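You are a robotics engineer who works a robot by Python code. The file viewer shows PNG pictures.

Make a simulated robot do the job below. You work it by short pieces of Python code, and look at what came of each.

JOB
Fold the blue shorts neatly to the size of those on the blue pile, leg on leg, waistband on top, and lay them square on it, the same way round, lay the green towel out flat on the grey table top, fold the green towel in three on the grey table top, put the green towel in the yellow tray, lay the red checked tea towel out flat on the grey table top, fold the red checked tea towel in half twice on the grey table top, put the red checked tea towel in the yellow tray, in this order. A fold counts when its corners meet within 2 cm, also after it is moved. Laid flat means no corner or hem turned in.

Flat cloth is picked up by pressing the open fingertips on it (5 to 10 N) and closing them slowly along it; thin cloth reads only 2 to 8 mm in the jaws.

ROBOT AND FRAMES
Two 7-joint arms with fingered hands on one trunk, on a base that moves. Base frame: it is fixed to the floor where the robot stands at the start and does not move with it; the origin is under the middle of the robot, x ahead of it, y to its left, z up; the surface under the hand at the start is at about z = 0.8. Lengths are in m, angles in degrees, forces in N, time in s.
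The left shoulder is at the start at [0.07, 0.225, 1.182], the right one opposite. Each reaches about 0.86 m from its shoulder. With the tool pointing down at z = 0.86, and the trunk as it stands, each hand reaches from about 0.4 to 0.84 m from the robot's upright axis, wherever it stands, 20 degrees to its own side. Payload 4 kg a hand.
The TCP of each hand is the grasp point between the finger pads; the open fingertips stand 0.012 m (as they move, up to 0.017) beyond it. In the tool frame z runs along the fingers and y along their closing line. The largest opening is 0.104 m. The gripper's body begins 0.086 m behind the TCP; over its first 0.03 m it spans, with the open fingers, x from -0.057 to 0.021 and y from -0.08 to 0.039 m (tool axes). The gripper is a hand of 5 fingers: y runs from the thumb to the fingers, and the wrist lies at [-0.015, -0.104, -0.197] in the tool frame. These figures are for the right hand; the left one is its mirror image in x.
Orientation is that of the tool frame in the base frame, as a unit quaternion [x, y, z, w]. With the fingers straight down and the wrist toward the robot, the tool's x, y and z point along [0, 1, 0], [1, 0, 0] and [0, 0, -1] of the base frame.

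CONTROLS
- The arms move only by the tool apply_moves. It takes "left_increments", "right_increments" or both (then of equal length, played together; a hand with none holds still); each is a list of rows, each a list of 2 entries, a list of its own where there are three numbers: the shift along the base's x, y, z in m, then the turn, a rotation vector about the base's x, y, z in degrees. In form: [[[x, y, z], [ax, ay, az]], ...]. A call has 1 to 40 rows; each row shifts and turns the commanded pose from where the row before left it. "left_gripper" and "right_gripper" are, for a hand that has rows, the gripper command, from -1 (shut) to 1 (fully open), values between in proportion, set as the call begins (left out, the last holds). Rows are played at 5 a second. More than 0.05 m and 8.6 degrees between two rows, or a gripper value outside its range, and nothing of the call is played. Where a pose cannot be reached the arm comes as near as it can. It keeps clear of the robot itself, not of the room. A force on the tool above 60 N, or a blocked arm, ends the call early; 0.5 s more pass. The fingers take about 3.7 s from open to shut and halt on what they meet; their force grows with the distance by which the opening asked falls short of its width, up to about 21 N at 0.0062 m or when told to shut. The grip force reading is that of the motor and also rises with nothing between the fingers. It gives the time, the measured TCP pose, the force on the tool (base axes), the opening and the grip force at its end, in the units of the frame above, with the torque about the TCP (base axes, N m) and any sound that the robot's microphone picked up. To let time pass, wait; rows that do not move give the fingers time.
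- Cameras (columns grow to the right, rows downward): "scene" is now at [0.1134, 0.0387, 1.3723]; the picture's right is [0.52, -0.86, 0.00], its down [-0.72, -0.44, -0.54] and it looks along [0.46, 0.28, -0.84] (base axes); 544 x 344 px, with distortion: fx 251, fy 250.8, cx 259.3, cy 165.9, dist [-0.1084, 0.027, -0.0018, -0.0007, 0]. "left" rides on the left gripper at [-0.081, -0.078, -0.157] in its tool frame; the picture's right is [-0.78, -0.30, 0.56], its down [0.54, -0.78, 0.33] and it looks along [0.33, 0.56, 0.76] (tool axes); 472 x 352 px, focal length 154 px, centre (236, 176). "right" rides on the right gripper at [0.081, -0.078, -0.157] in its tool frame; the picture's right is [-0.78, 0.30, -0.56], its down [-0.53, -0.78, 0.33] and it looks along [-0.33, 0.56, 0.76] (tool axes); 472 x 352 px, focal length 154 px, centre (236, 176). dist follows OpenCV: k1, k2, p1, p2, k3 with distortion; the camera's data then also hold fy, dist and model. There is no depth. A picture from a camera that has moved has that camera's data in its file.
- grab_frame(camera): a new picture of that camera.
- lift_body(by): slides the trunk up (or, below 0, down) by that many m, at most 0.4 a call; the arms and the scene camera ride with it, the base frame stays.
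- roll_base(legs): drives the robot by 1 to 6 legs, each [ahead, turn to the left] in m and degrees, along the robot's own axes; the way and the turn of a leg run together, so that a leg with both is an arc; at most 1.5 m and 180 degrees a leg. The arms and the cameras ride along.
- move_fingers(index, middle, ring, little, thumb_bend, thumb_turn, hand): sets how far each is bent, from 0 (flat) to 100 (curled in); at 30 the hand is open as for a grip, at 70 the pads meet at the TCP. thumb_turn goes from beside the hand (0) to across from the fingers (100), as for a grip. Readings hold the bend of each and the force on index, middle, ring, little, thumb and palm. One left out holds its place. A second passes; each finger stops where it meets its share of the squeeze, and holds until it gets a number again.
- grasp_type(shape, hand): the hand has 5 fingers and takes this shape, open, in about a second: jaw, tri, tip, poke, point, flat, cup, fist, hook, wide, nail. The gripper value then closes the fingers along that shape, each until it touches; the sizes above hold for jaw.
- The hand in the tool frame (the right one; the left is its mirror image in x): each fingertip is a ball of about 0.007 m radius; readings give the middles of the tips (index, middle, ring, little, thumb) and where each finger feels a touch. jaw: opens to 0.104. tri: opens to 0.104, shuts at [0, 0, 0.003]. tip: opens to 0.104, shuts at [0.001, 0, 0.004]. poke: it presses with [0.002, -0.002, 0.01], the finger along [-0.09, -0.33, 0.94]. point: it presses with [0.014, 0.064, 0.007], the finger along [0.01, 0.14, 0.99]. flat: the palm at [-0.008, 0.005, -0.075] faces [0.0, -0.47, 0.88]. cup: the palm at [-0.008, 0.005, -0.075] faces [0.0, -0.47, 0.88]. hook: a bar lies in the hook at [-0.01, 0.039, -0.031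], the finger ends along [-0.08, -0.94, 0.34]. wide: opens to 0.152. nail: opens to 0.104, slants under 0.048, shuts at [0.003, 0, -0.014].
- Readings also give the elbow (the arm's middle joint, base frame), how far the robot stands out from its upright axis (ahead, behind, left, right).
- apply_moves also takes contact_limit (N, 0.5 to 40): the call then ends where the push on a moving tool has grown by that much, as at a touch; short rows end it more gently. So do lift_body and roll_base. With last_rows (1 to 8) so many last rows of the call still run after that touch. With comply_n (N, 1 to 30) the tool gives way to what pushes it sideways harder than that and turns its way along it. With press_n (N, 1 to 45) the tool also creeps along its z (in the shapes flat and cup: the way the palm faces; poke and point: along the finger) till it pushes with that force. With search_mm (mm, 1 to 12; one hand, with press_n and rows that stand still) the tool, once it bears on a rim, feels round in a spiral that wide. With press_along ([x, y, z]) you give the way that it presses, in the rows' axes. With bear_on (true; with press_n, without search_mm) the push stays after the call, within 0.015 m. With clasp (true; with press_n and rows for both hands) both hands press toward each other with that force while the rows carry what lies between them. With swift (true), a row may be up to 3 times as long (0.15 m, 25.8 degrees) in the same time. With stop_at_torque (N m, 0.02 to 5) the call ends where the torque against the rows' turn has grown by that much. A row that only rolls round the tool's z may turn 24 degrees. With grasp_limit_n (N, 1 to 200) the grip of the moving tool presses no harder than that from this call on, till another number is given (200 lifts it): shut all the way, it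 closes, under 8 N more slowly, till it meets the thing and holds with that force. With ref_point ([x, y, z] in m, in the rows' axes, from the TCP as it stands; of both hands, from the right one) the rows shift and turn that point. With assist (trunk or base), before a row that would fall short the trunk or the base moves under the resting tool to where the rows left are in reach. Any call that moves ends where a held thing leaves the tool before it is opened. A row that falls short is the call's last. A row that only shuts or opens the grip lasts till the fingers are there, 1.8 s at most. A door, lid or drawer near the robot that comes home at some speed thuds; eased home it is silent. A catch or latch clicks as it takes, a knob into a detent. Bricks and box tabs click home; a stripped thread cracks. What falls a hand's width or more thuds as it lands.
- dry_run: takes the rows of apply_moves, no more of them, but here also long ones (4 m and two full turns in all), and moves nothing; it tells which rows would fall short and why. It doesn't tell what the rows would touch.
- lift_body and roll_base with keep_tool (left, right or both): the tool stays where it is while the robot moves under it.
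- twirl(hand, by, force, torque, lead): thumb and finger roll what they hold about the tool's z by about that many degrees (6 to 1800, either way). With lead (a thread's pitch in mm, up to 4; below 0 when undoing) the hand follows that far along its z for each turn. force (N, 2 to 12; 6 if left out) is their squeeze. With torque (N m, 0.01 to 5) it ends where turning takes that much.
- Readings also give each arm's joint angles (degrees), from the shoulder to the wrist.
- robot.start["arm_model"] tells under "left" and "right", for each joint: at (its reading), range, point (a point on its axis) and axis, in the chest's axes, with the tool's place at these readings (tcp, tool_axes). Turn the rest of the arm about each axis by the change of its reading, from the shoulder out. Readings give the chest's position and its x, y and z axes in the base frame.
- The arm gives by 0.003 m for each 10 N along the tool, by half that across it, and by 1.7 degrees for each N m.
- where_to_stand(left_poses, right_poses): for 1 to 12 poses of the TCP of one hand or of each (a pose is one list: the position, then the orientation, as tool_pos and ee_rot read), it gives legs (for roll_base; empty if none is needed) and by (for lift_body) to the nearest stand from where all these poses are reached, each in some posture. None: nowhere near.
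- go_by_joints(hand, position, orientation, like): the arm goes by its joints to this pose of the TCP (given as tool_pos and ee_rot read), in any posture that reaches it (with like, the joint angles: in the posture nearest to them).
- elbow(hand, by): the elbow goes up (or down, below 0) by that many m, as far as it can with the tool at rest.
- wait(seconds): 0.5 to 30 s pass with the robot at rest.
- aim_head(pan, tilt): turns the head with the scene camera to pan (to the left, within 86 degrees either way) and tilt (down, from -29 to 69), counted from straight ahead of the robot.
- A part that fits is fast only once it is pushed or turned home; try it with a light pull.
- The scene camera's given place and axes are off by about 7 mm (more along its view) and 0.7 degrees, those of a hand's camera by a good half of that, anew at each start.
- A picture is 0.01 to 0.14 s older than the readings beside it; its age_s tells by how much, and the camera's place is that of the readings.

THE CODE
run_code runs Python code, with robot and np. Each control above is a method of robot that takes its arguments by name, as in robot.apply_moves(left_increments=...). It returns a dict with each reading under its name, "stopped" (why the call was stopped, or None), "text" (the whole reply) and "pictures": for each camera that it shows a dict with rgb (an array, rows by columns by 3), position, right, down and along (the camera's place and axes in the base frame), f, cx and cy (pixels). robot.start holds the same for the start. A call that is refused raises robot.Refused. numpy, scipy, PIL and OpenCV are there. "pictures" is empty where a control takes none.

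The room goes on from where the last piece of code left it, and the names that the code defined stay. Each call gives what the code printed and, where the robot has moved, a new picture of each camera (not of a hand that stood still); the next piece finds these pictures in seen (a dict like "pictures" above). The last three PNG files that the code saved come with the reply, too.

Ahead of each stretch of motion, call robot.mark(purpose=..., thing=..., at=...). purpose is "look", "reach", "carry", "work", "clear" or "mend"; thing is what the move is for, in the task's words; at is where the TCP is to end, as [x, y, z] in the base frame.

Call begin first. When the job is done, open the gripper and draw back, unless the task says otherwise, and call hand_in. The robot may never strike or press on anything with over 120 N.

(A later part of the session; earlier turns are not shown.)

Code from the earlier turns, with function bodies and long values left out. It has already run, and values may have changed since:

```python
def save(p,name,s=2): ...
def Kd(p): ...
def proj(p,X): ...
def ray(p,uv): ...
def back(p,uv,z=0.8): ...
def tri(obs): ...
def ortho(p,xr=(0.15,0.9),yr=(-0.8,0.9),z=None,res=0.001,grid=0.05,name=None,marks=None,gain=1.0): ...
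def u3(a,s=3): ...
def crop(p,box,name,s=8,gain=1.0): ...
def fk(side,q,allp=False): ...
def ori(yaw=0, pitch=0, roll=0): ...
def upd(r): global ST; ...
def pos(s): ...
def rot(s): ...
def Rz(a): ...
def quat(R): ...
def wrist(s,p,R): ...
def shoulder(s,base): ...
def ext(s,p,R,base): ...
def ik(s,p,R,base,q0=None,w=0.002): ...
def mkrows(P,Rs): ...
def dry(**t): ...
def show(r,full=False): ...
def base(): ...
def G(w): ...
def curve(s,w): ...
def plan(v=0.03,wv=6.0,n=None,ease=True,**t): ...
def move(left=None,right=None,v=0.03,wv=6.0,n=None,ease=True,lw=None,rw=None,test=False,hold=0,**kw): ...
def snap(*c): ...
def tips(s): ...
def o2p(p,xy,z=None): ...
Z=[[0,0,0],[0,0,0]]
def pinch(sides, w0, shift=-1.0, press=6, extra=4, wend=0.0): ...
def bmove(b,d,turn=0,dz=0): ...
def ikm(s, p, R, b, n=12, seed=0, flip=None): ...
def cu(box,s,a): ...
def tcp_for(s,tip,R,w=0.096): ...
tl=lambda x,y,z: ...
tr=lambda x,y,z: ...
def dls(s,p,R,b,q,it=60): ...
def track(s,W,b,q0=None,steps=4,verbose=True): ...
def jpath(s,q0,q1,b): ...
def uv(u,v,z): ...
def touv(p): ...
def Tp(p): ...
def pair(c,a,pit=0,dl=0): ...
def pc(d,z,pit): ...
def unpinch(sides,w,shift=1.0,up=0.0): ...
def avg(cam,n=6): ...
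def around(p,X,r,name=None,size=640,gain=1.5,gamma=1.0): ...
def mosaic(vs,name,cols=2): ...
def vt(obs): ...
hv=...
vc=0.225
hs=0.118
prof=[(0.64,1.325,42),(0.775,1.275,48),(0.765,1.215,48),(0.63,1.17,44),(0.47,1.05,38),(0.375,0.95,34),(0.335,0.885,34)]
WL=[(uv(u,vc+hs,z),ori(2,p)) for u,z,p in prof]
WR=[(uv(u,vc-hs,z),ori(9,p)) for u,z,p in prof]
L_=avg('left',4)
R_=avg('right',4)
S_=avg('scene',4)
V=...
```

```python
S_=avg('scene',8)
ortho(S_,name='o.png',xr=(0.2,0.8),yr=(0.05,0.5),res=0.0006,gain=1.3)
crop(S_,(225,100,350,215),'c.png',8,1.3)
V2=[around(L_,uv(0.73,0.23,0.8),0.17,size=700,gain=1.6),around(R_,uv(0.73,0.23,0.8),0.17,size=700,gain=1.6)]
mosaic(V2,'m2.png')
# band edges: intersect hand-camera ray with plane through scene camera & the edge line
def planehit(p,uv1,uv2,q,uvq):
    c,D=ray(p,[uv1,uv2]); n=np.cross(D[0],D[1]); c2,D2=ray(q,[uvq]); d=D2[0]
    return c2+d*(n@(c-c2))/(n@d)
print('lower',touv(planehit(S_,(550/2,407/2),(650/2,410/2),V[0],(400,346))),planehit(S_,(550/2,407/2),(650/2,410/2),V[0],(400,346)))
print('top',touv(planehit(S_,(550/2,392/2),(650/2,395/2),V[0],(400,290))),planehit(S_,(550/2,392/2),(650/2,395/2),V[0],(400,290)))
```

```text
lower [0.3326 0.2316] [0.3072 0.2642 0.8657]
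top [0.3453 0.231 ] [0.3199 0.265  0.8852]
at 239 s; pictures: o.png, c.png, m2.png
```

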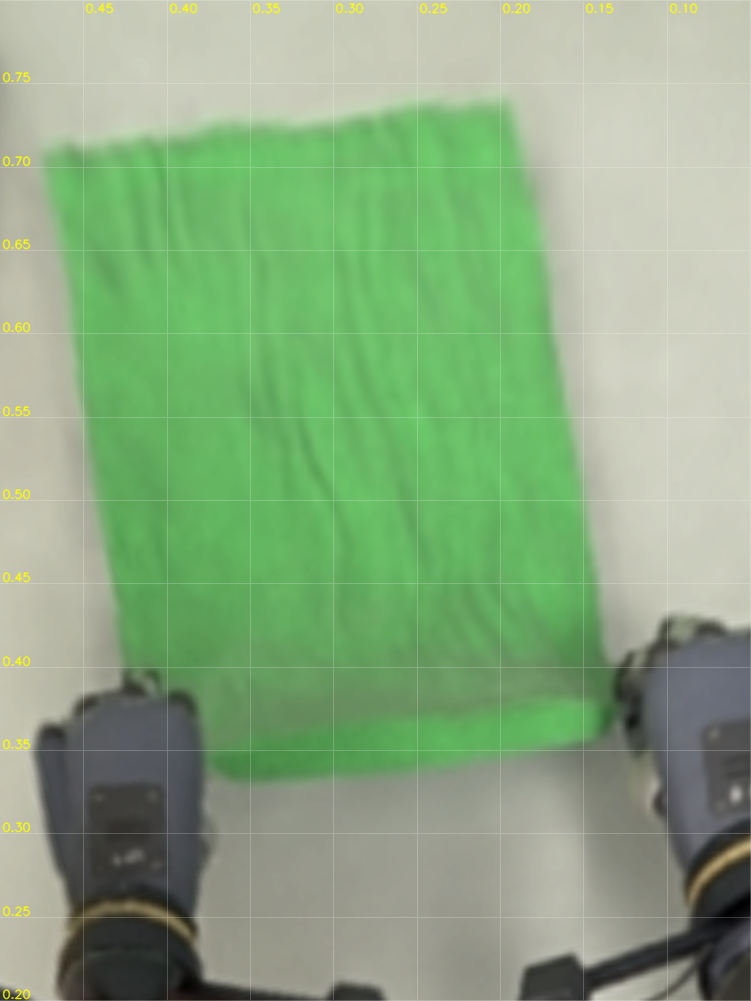

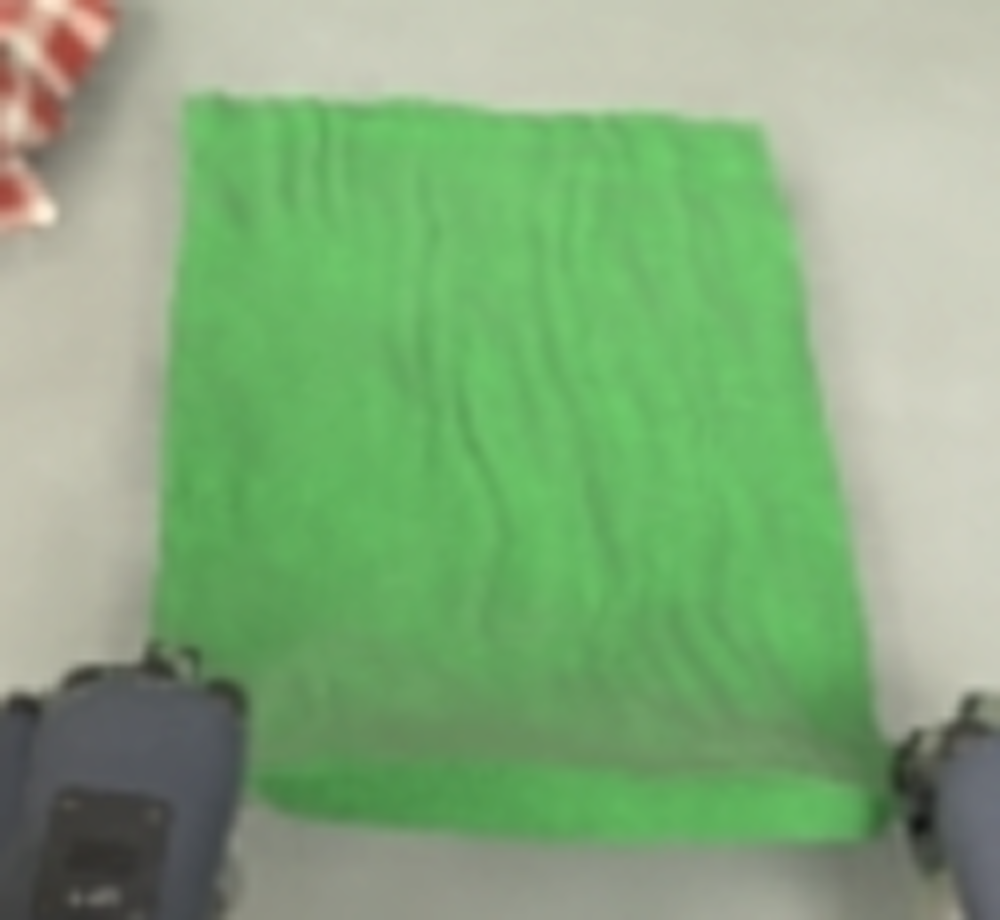

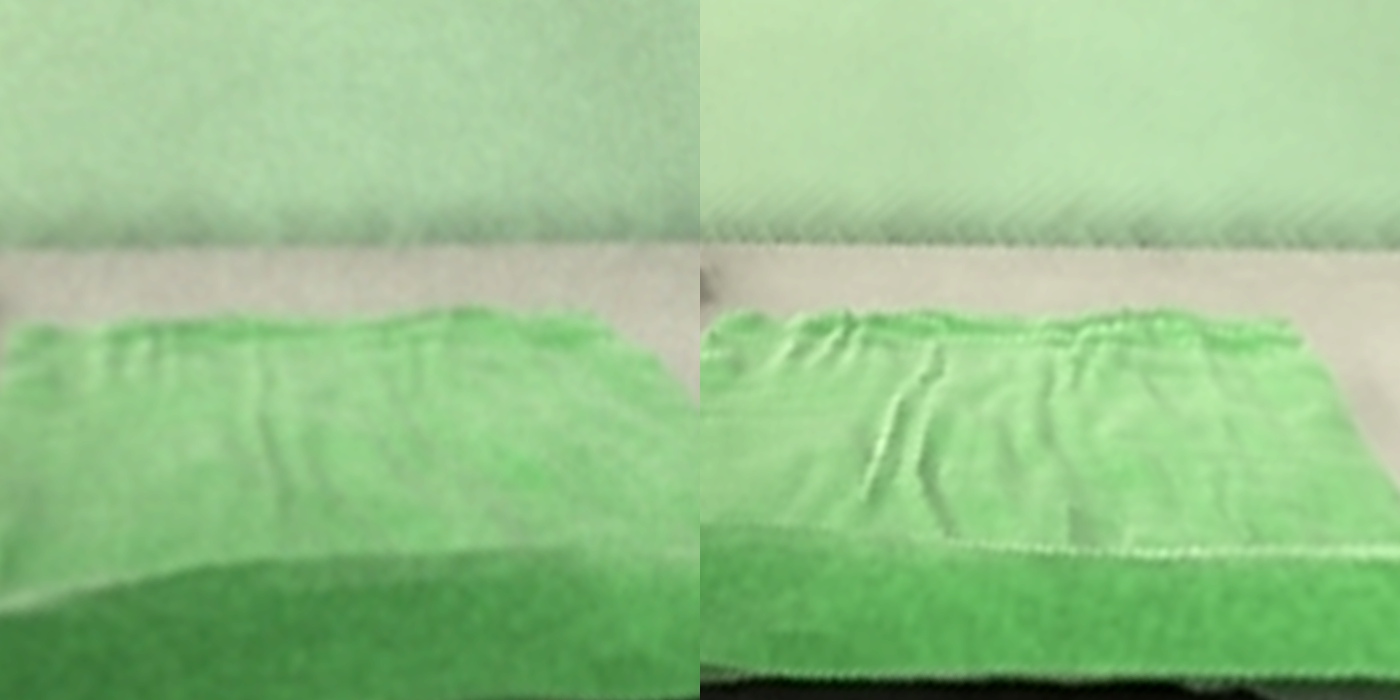

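```python
hs=0.1185
prof=[(0.304,0.852,38),(0.310,0.824,38)]
WL=[(uv(u,vc+hs,z),ori(2,p)) for u,z,p in prof]
WR=[(uv(u,vc-hs,z),ori(9,p)) for u,z,p in prof]
tx=move(left=WL,right=WR,v=0.015,test=True)
if 'every row' in tx:
    robot.mark(purpose='work',thing='green towel',at=list(uv(0.31,vc,0.824)))
    move(left=WL,right=WR,v=0.015)
    L_=avg('left',4);R_=avg('right',4);S_=avg('scene',4)
    V=[around(L_,pos('left')*0.7+pos('right')*0.3,0.12,size=700,gain=1.5),around(R_,pos('left')*0.3+pos('right')*0.7,0.12,size=700,gain=1.5)]
    mosaic(V,'m1.png'); crop(S_,(215,100,375,235),'c.png',6,1.3)
print([(j['range']) for j in robot.start['arm_model']['left']['joints']] if 'joints' in robot.start['arm_model']['left'] else robot.start['arm_model']['left'])
```

```text
8 rows: every row is in reach
t=241.4 stop=None base=[-0.1332, 0.2859, 4.9] chest z=1.290
 left p=[0.2737 0.3742 0.8233] F=[1.6, -1.2, 2.4] w=0.0000 g=21.1 ff=[0.0, 0.1, 0.0, 0.0, 0.0, 0.0] q=[  42   25 -116  104  -42  -93  116] el=[0.101, 0.657, 1.056]
 right p=[0.2972 0.1373 0.8241] F=[-0.3, 4.1, -1.0] w=0.0000 g=20.8 ff=[0.0, 0.0, 0.1, 0.1, 0.1, 0.0] q=[-31   6  -6 110 -46  -5  48] el=[-0.193, 0.021, 0.998]
 left joints allow a turn about the tool's z of: [130.0, -130.0] | right joints allow a turn about the tool's z of: [10.0, -120.0]
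{'at': [61.63, 123.17, -41.91, 136.91, 102.96, -60.14, 24.59], 'range': [[-66.0, 170.0], [-23.0, 147.0], [-147.0, 147.0], [2.0, 144.0], [-164.0, 164.0], [-115.0, 115.0], [-172.0, 172.0]], 'point': [[0.0699, 0.1548, 0.0001], [0.0699, 0.2248, 0.0001], [0.0222, 0.3076, 0.0259], [-0.0721, 0.5083, 0.0937], [0.0258, 0.4892, 0.1105], [0.2217, 0.413, 0.1265], [0.2548, 0.413, 0.0826]], 'axis': [[0.0, -1.0, -0.0002], [0.4751, -0.0002, 0.8799], [0.4815, -0.837, -0.2601], [0.2307, 0.4074, -0.8836], [-0.9293, 0.3615, -0.076], [-0.3329, -0.9087, -0.2519], [-0.6016, -0.0011, 0.7988]], 'slides': [False, False, False, False, False, False, False], 'tcp': [0.3261, 0.3983, -0.0708], 'tool_axes': [[0.0005, 1.0, 0.0017], [1.0, -0.0005, -0.0003], [-0.0003, 0.0017, -1.0]]}
at 241 s; pictures: scene, right, left, m1.png, c.png
```

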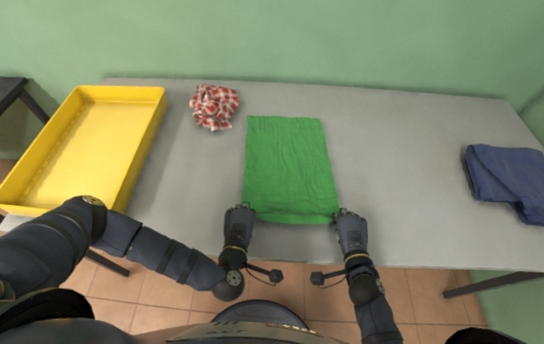

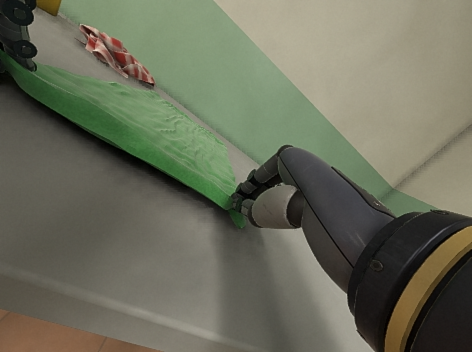

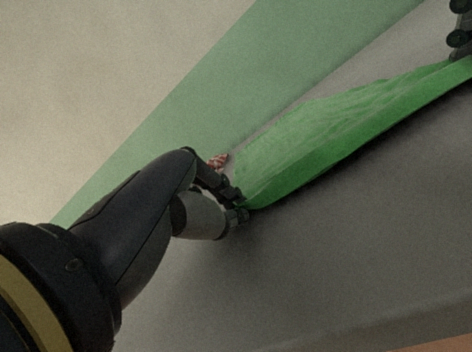

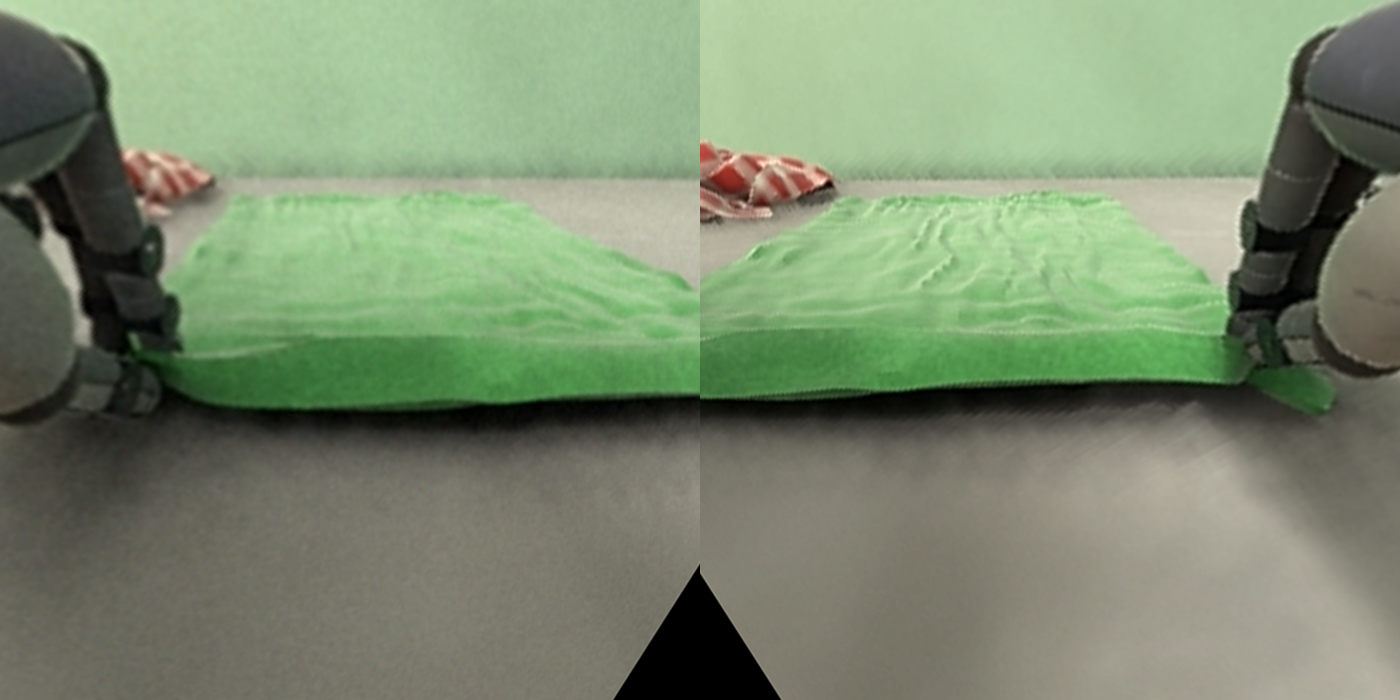

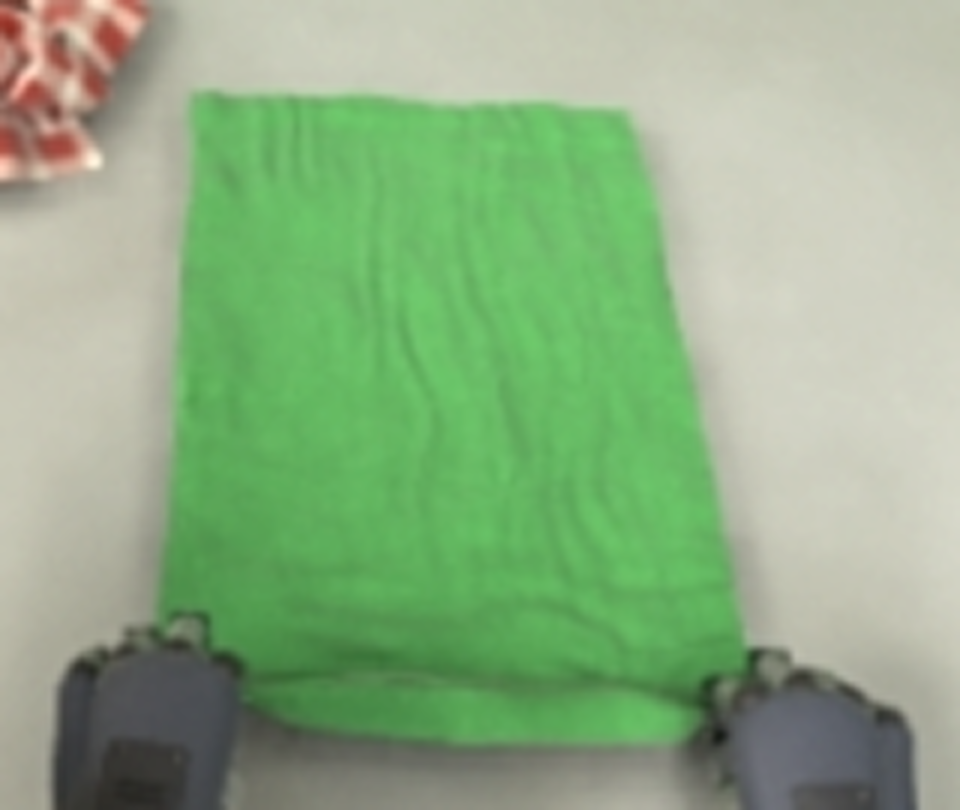

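```python
def cp(px,box,s): return (box[0]+(px[0]+0.5)/s-0.5,box[1]+(px[1]+0.5)/s-0.5)
B=(215,100,375,235)
for nm,a,b,c in [('lower',(400,741),(600,746),(500,405)),('top',(400,679),(600,688),(500,337))]:
    X=planehit(S_,cp(a,B,6),cp(b,B,6),V[0],c); print(nm,touv(X),X)
for s in ['left','right']: print(tips(s).round(3))
```

```text
lower [0.3008 0.2217] [0.2765 0.2512 0.807 ]
top [0.3257 0.2168] [0.3018 0.2488 0.8213]
[[0.282 0.369 0.823]
 [0.28  0.386 0.823]
 [0.273 0.401 0.823]
 [0.266 0.417 0.833]
 [0.269 0.374 0.815]]
[[0.308 0.141 0.826]
 [0.302 0.127 0.823]
 [0.302 0.109 0.823]
 [0.298 0.094 0.834]
 [0.299 0.136 0.824]]
at 241 s; pictures: none, as the robot has not moved
```

```python
robot.mark(purpose='clear',thing='green towel',at=list(uv(0.26,vc,0.87)))
unpinch(['left','right'],0.022,shift=0.6,up=0.004)
prof=[(0.275,0.831,36),(0.255,0.85,28),(0.26,0.875,15)]
WL=[(uv(u,vc+hs,z),ori(2,p)) for u,z,p in prof]
WR=[(uv(u,vc-hs,z),ori(9,p)) for u,z,p in prof]
tx=move(left=WL,right=WR,v=0.015,test=True)
if 'every row' in tx:
    move(left=WL,right=WR,v=0.015,lw=0.035,rw=0.035)
L_=avg('left',4);R_=avg('right',4);S_=avg('scene',6)
V=[around(L_,uv(0.31,vc+0.08,0.8),0.12,size=700,gain=1.5),around(R_,uv(0.31,vc-0.08,0.8),0.12,size=700,gain=1.5)]
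mosaic(V,'m1.png'); crop(S_,(215,100,375,245),'c.png',6,1.3)
```

```text
t=242.6 stop=None base=[-0.1332, 0.2859, 4.9] chest z=1.290
 left p=[0.2796 0.3754 0.8265] F=[1.6, 1.1, 0.8] w=0.0234 g=0.0 ff=[0.0, 0.1, 0.0, 0.0, 0.0, 0.0] q=[  42   26 -115  104  -41  -93  115] el=[0.103, 0.659, 1.058]
 right p=[0.3037 0.1375 0.8274] F=[-1.0, 1.5, -1.0] w=0.0208 g=0.1 ff=[0.1, 0.1, 0.0, 0.0, 0.1, 0.0] q=[-30   7  -7 110 -44  -7  48] el=[-0.186, 0.015, 0.996]
 left joints allow a turn about the tool's z of: [130.0, -130.0] | right joints allow a turn about the tool's z of: [10.0, -120.0]
9 rows: every row is in reach
t=244.9 stop=None base=[-0.1332, 0.2859, 4.9] chest z=1.291
 left p=[0.2236 0.3679 0.875 ] F=[0.4, 1.1, -0.5] w=0.0348 g=0.1 ff=[0.0, 0.1, 0.1, 0.0, 0.0, 0.0] q=[  46   30 -106  126  -15  -96  101] el=[0.109, 0.683, 1.081]
 right p=[0.2473 0.132  0.8745] F=[0.2, 1.0, -0.2] w=0.0335 g=0.0 ff=[0.1, 0.1, 0.0, 0.1, 0.0, 0.0] q=[-26  30 -21 133 -15 -53  39] el=[-0.143, -0.099, 1.022]
 left joints allow a turn about the tool's z of: [100.0, -80.0] | right joints allow a turn about the tool's z of: [50.0, -300.0]
at 245 s; pictures: scene, right, left, m1.png, c.png
```

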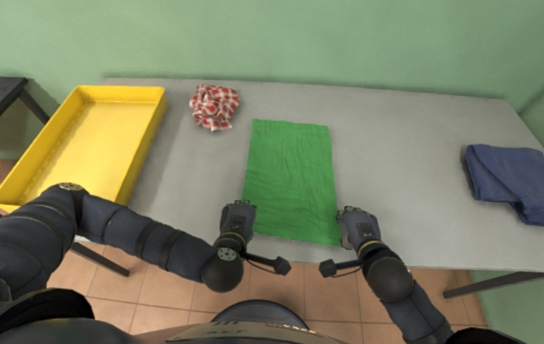

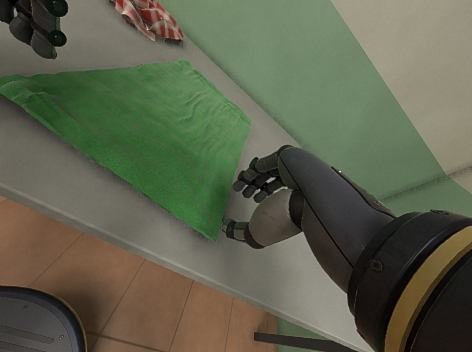

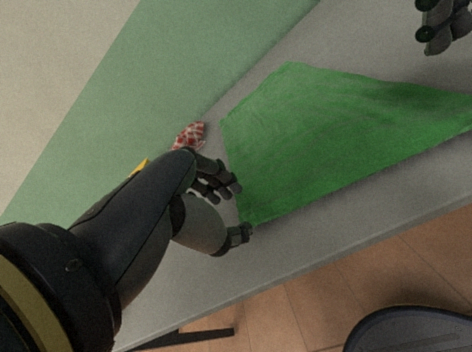

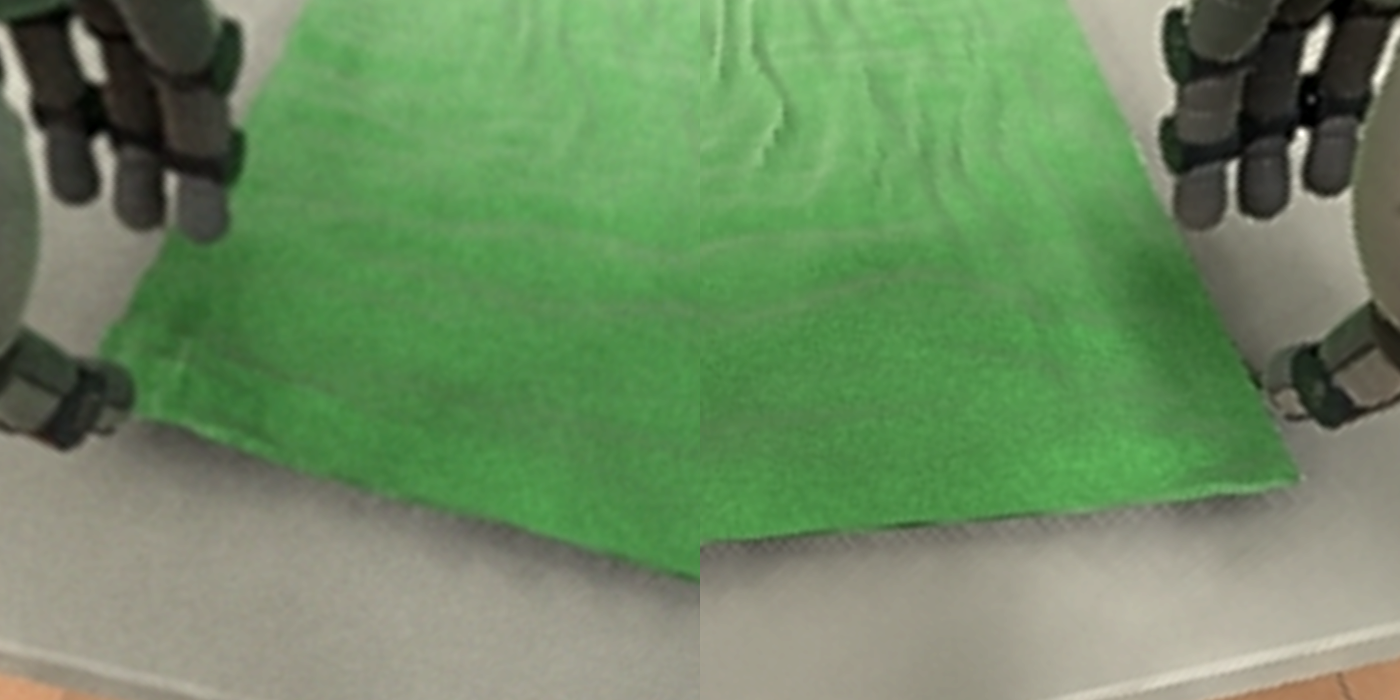

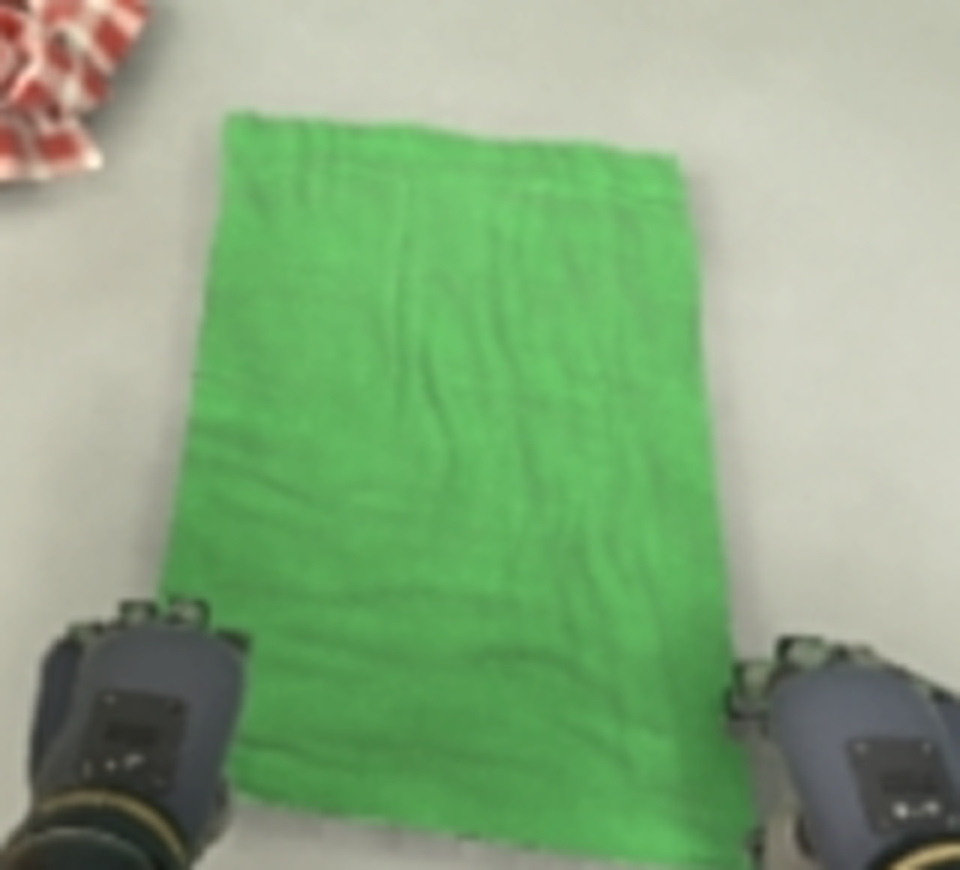

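```python
ortho(S_,name='o.png',xr=(0.15,0.8),yr=(0.05,0.5),res=0.0006,gain=1.3)
a=ortho(L_,name='ol.png',xr=(0.15,0.45),yr=(0.05,0.5),res=0.0005,gain=1.6)
b=ortho(R_,name='or.png',xr=(0.15,0.45),yr=(0.05,0.5),res=0.0005,gain=1.6)
```

```text
at 245 s; pictures: o.png, ol.png, or.png
```

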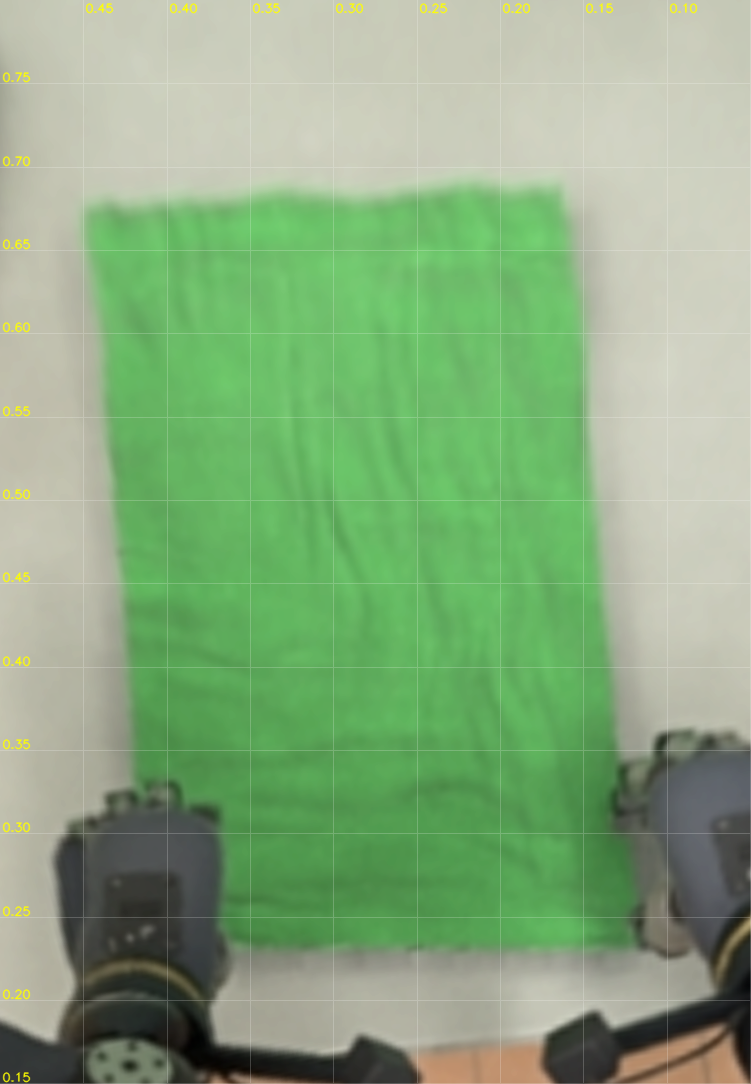

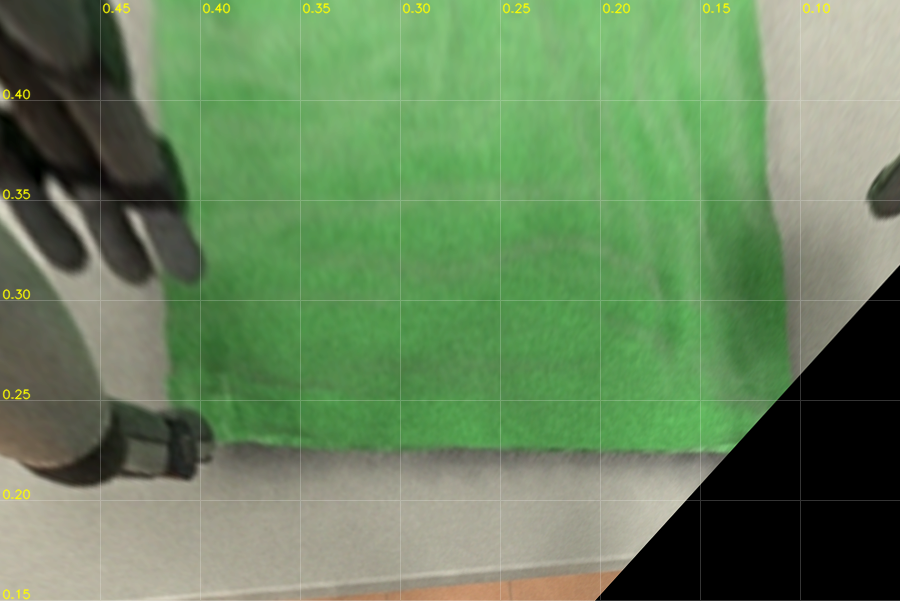

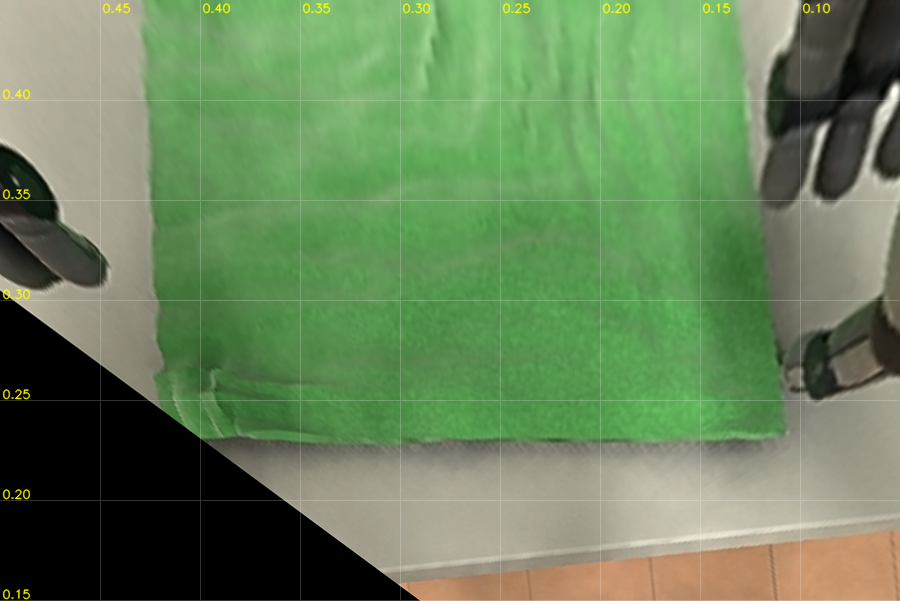

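```python
L_=avg('left',8);R_=avg('right',8)
V=[around(L_,(0.24,0.40,0.805),0.05,size=700,gain=2.0),around(R_,(0.24,0.40,0.805),0.05,size=700,gain=2.0)]
mosaic(V,'m1.png'); crop(R_,(0,50,100,140),'c.png',9,1.8)
```

```text
at 245 s; pictures: m1.png, c.png
```

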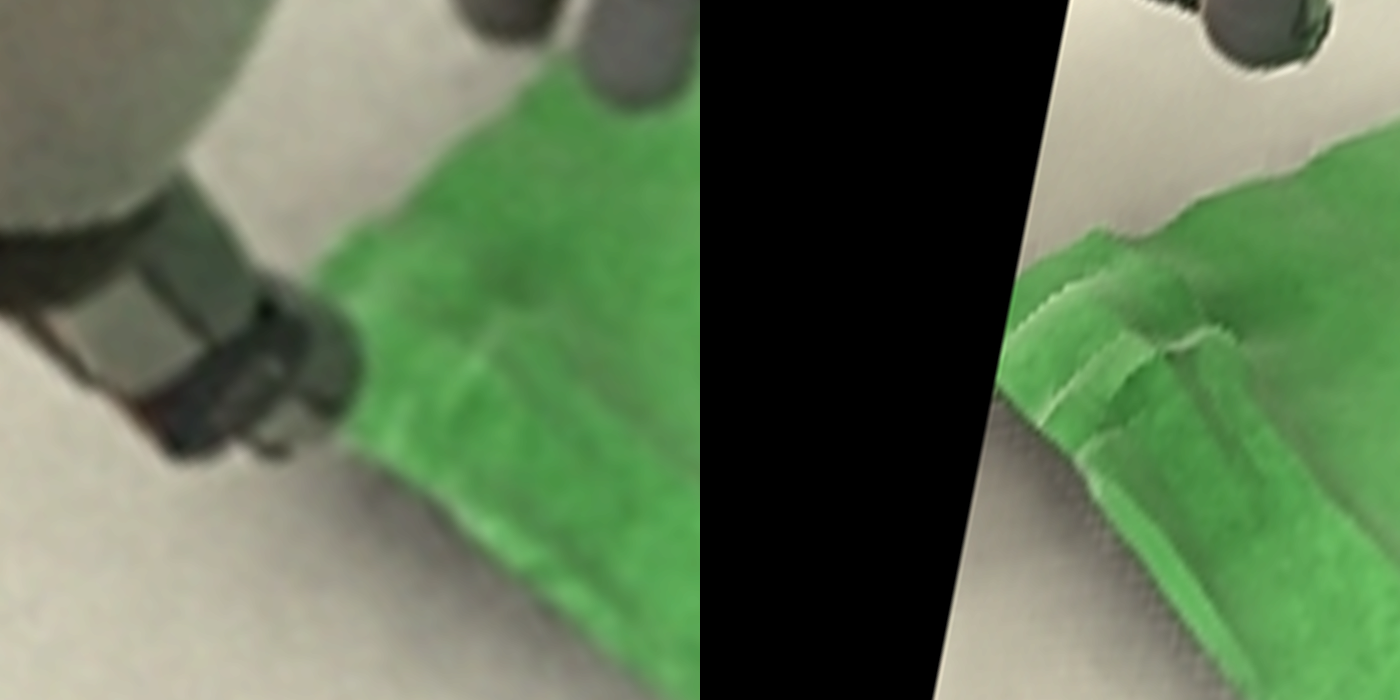

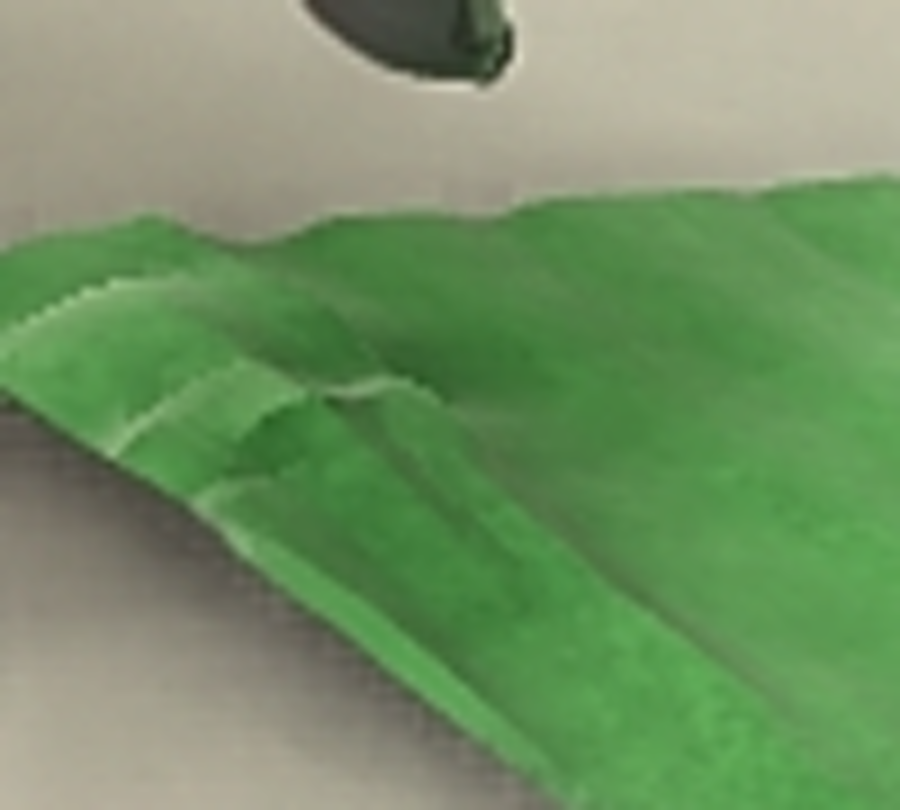

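```python
def shifted(W,d,dz=0):
    h=np.radians(base()[2]); o=np.array([d*np.cos(h),d*np.sin(h),dz])
    return [(np.array(p)-o,R) for p,R in W]
def foldpath(P0,P1,yaw,p0,p1,h):
    P0=np.array(P0,float);P1=np.array(P1,float); W=[]
    for f,hh,g in [(0.0,0,0),(0.10,0.45,0.1),(0.5,1.0,0.5),(0.85,0.55,0.9),(1,0,1)]:
        p=P0+(P1-P0)*f; p[2]+=h*hh; W.append((p,ori(yaw,p0+(p1-p0)*g)))
    return W
WL=foldpath((0.243,0.39,0.815),(0.49,0.412,0.828),3,6,-35,0.09)+foldpath((0.663,0.425,0.815),(0.415,0.40,0.835),3,-6,35,0.09)
WR=foldpath((0.243,0.129,0.815),(0.49,0.158,0.828),3,6,-35,0.09)+foldpath((0.674,0.185,0.815),(0.42,0.15,0.835),3,-6,35,0.09)
for d,dz in [(0.12,0),(0.09,-0.04),(0.05,0)]:
    print(d,dz)
    move(left=shifted(WL,d,dz),right=shifted(WR,d,dz),v=0.045,wv=8,test=True)
    b=bmove(base(),d,0,dz)
    print([round(ext('left',p,R,b),2) for p,R in WL],[round(ext('right',p,R,b),2) for p,R in WR])
```

```text
0.12 0
29 rows: every row is in reach
[np.float64(0.33), np.float64(0.3), np.float64(0.34), np.float64(0.48), np.float64(0.55), np.float64(0.61), np.float64(0.56), np.float64(0.42), np.float64(0.39), np.float64(0.42)] [np.float64(0.3), np.float64(0.26), np.float64(0.29), np.float64(0.44), np.float64(0.51), np.float64(0.59), np.float64(0.54), np.float64(0.39), np.float64(0.36), np.float64(0.39)]
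0.09 -0.04
27 rows: right hand would fall short: row 5 (row 5: joint 4 at its end (1 is at the shoulder); short by 0.011 m and 1.0 degrees; another posture of the arm reaches the last pose; with assist the robot looks for a place from which the rows are in reach)
[np.float64(0.3), np.float64(0.28), np.float64(0.35), np.float64(0.49), np.float64(0.56), np.float64(0.62), np.float64(0.57), np.float64(0.43), np.float64(0.38), np.float64(0.4)] [np.float64(0.26), np.float64(0.23), np.float64(0.3), np.float64(0.45), np.float64(0.52), np.float64(0.6), np.float64(0.55), np.float64(0.4), np.float64(0.34), np.float64(0.36)]
0.05 0
27 rows: left hand would fall short: row 15, 16 (row 15: the arm is stretched; short by 0.045 m and 6.0 degrees; another posture of the arm reaches the last pose; with assist the robot looks for a place from which the rows are in reach) | right hand would fall short: row 16 (row 16: joint 4 at its end (1 is at the shoulder); short by 0.027 m and 4.0 degrees; another posture of the arm reaches the last pose; with assist the robot looks for a place from which the rows are in reach)
[np.float64(0.35), np.float64(0.33), np.float64(0.4), np.float64(0.54), np.float64(0.61), np.float64(0.67), np.float64(0.62), np.float64(0.48), np.float64(0.43), np.float64(0.45)] [np.float64(0.31), np.float64(0.29), np.float64(0.35), np.float64(0.5), np.float64(0.57), np.float64(0.65), np.float64(0.6), np.float64(0.45), np.float64(0.4), np.float64(0.42)]
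at 245 s; pictures: scene
```

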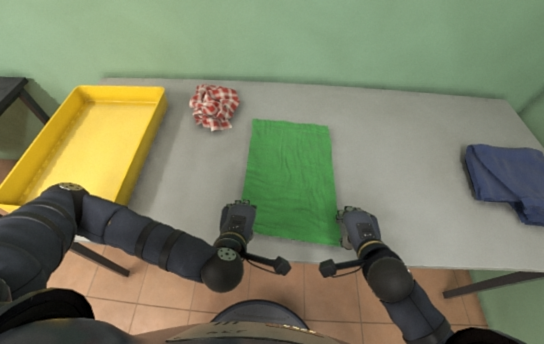

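```python
robot.mark(purpose='reach',thing='green towel',at=[0.243,0.26,0.84])
show(robot.roll_base(legs=[[0.12,0]],keep_tool='both'))
WL=[((0.243,0.390,0.845),ori(1,6))];WR=[((0.243,0.130,0.845),ori(1,6))]
tx=move(left=WL,right=WR,v=0.02,test=True)
if 'every row' in tx: move(left=WL,right=WR,v=0.02,wv=4)
L_=avg('left',6);R_=avg('right',6);S_=avg('scene',6)
ortho(S_,name='o.png',xr=(0.15,0.8),yr=(0.05,0.5),res=0.0006,gain=1.3)
a=ortho(L_,name='ol.png',xr=(0.17,0.33),yr=(0.27,0.47),res=0.0003,gain=1.8,grid=0.02,marks=tips('left'))
b=ortho(R_,name='or.png',xr=(0.17,0.33),yr=(0.05,0.25),res=0.0003,gain=1.6,grid=0.02,marks=tips('right'))
```

```text
t=247.7 stop=None base=[-0.0177, 0.2931, 5.5] chest z=1.291
 left p=[0.2208 0.3678 0.8748] F=[1.2, 1.7, 0.4] w=0.0348 g=0.1 ff=[0.0, 0.0, 0.0, 0.0, 0.0, 0.1] q=[  34   25 -118  133  -31 -113  103] el=[0.186, 0.665, 1.033]
 right p=[0.2452 0.1325 0.8747] F=[0.4, 1.4, -0.5] w=0.0335 g=0.0 ff=[0.0, 0.1, 0.0, 0.0, 0.0, 0.1] q=[-55  27 -17 141 -35 -38  47] el=[-0.147, -0.086, 1.105]
5 rows: every row is in reach
t=249.4 stop=None base=[-0.018, 0.293, 5.5] chest z=1.291
 left p=[0.2427 0.3903 0.8449] F=[-0.3, 1.2, -0.4] w=0.0348 g=0.1 ff=[0.0, 0.0, 0.0, 0.1, 0.0, 0.1] q=[  35   34 -110  131  -19  -98  100] el=[0.176, 0.707, 1.055]
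 right p=[0.2424 0.1306 0.8448] F=[0.4, -0.2, 0.0] w=0.0335 g=0.0 ff=[0.0, 0.0, 0.1, 0.0, 0.1, 0.1] q=[-48  22 -20 138 -29 -52  44] el=[-0.136, -0.059, 1.072]
 left joints allow a turn about the tool's z of: [100.0, -80.0] | right joints allow a turn about the tool's z of: [40.0, -320.0]
at 249 s; pictures: scene, right, left, o.png, ol.png, or.png
```

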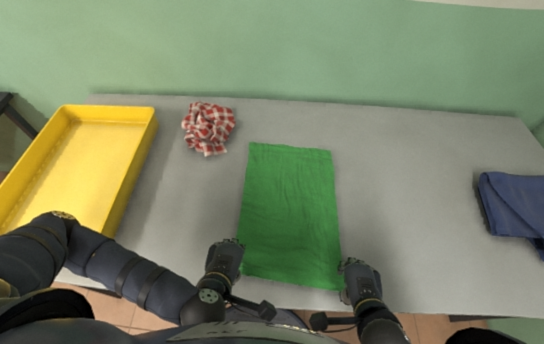

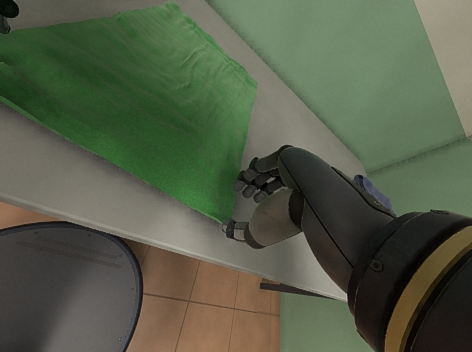

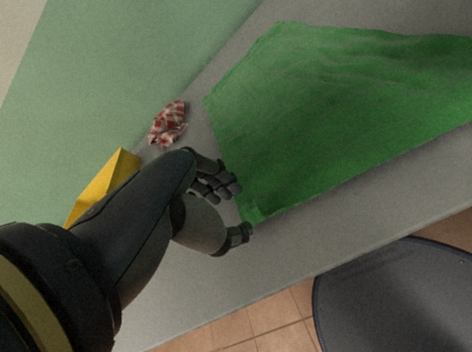

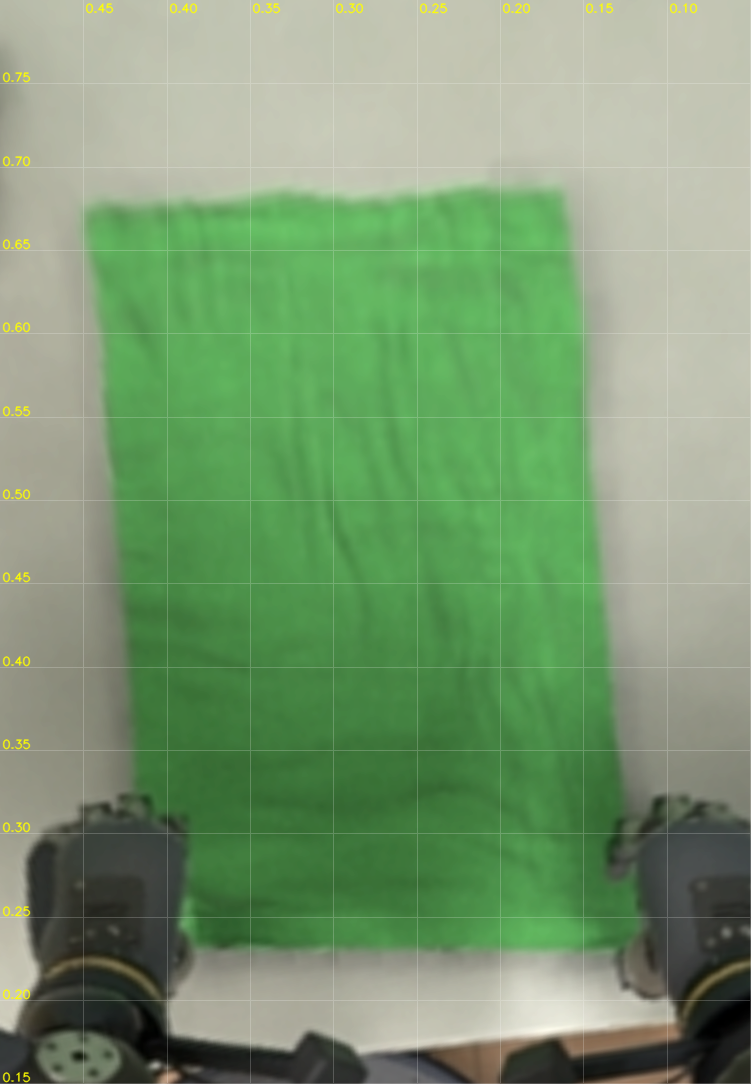

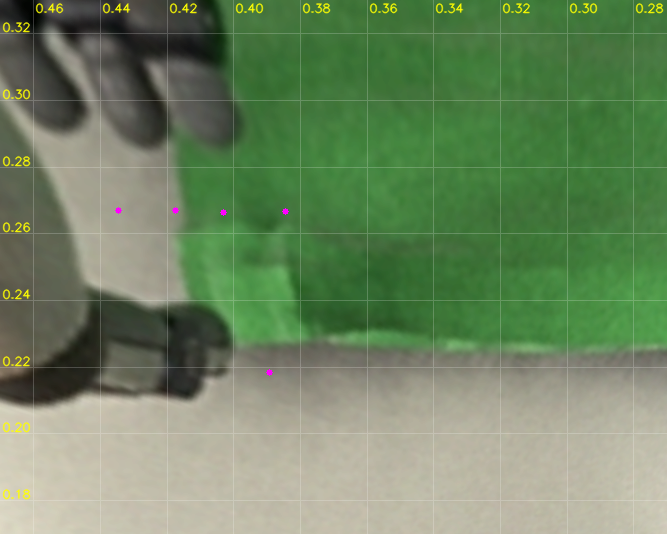

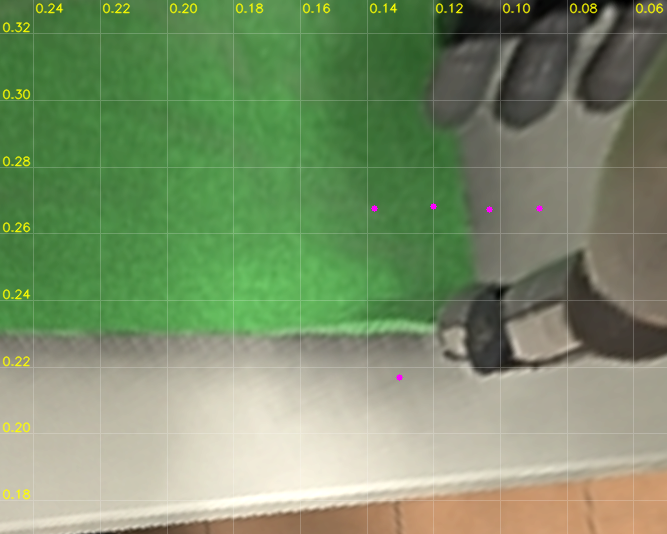

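```python
Sflat=S_
around(L_,(0.24,0.40,0.805),0.05,size=700,gain=2.2,name='m2.png')
robot.mark(purpose='reach',thing='green towel',at=[0.243,0.26,0.815])
move(left=[((0.2415,0.390,0.820),ori(1,6))],right=[((0.244,0.130,0.820),ori(1,6))],v=0.012,ease=False)
show(robot.apply_moves(left_increments=[Z]*5,right_increments=[Z]*5,press_n=6))
pinch(['left','right'],0.035,shift=+1,press=6)
hv(0.06)
```

```text
t=250.5 stop=None base=[-0.018, 0.293, 5.5] chest z=1.291
 left p=[0.2413 0.3903 0.8197] F=[1.6, -0.4, 0.6] w=0.0348 g=0.0 ff=[0.0, 0.0, 0.0, 0.1, 0.1, 0.0] q=[  34   34 -111  127  -21  -95  103] el=[0.172, 0.706, 1.052]
 right p=[0.2439 0.1296 0.8203] F=[1.3, 0.9, -0.8] w=0.0335 g=0.0 ff=[0.0, 0.0, 0.0, 0.0, 0.1, 0.0] q=[-48  22 -19 133 -30 -48  46] el=[-0.134, -0.056, 1.069]
 left joints allow a turn about the tool's z of: [100.0, -90.0] | right joints allow a turn about the tool's z of: [40.0, -310.0]
t=252.0 stop=None base=[-0.018, 0.293, 5.5] chest z=1.291
 left p=[0.241  0.3899 0.8146] F=[2.8, 1.0, 4.4] w=0.0351 g=0.0 ff=[0.1, 0.1, 0.0, 0.0, 2.5, 0.1] q=[  34   34 -111  126  -21  -94  104] el=[0.171, 0.705, 1.05]
 right p=[0.2445 0.1303 0.815 ] F=[-1.1, 0.9, 6.0] w=0.0361 g=0.0 ff=[0.1, 0.1, 0.0, 0.0, 6.0, 0.0] q=[-47  21 -19 132 -29 -47  46] el=[-0.132, -0.055, 1.066]
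 left joints allow a turn about the tool's z of: [100.0, -90.0] | right joints allow a turn about the tool's z of: [30.0, -310.0]
t=254.4 stop=None base=[-0.018, 0.293, 5.5] chest z=1.291
 left p=[0.2566 0.3895 0.8147] F=[0.9, 0.9, 4.7] w=0.0000 g=21.2 ff=[0.1, 0.1, 0.0, 0.0, 0.1, 0.0] q=[  35   34 -110  125  -19  -92  103] el=[0.176, 0.706, 1.054]
 right p=[0.2595 0.1301 0.8148] F=[0.7, 1.4, 4.7] w=0.0000 g=20.7 ff=[0.1, 0.0, 0.0, 0.0, 0.1, 0.0] q=[-44  22 -19 131 -27 -48  45] el=[-0.121, -0.055, 1.057]
 left joints allow a turn about the tool's z of: [100.0, -90.0] | right joints allow a turn about the tool's z of: [30.0, -310.0]
at 254 s; pictures: scene, right, left, m2.png, m1.png
```

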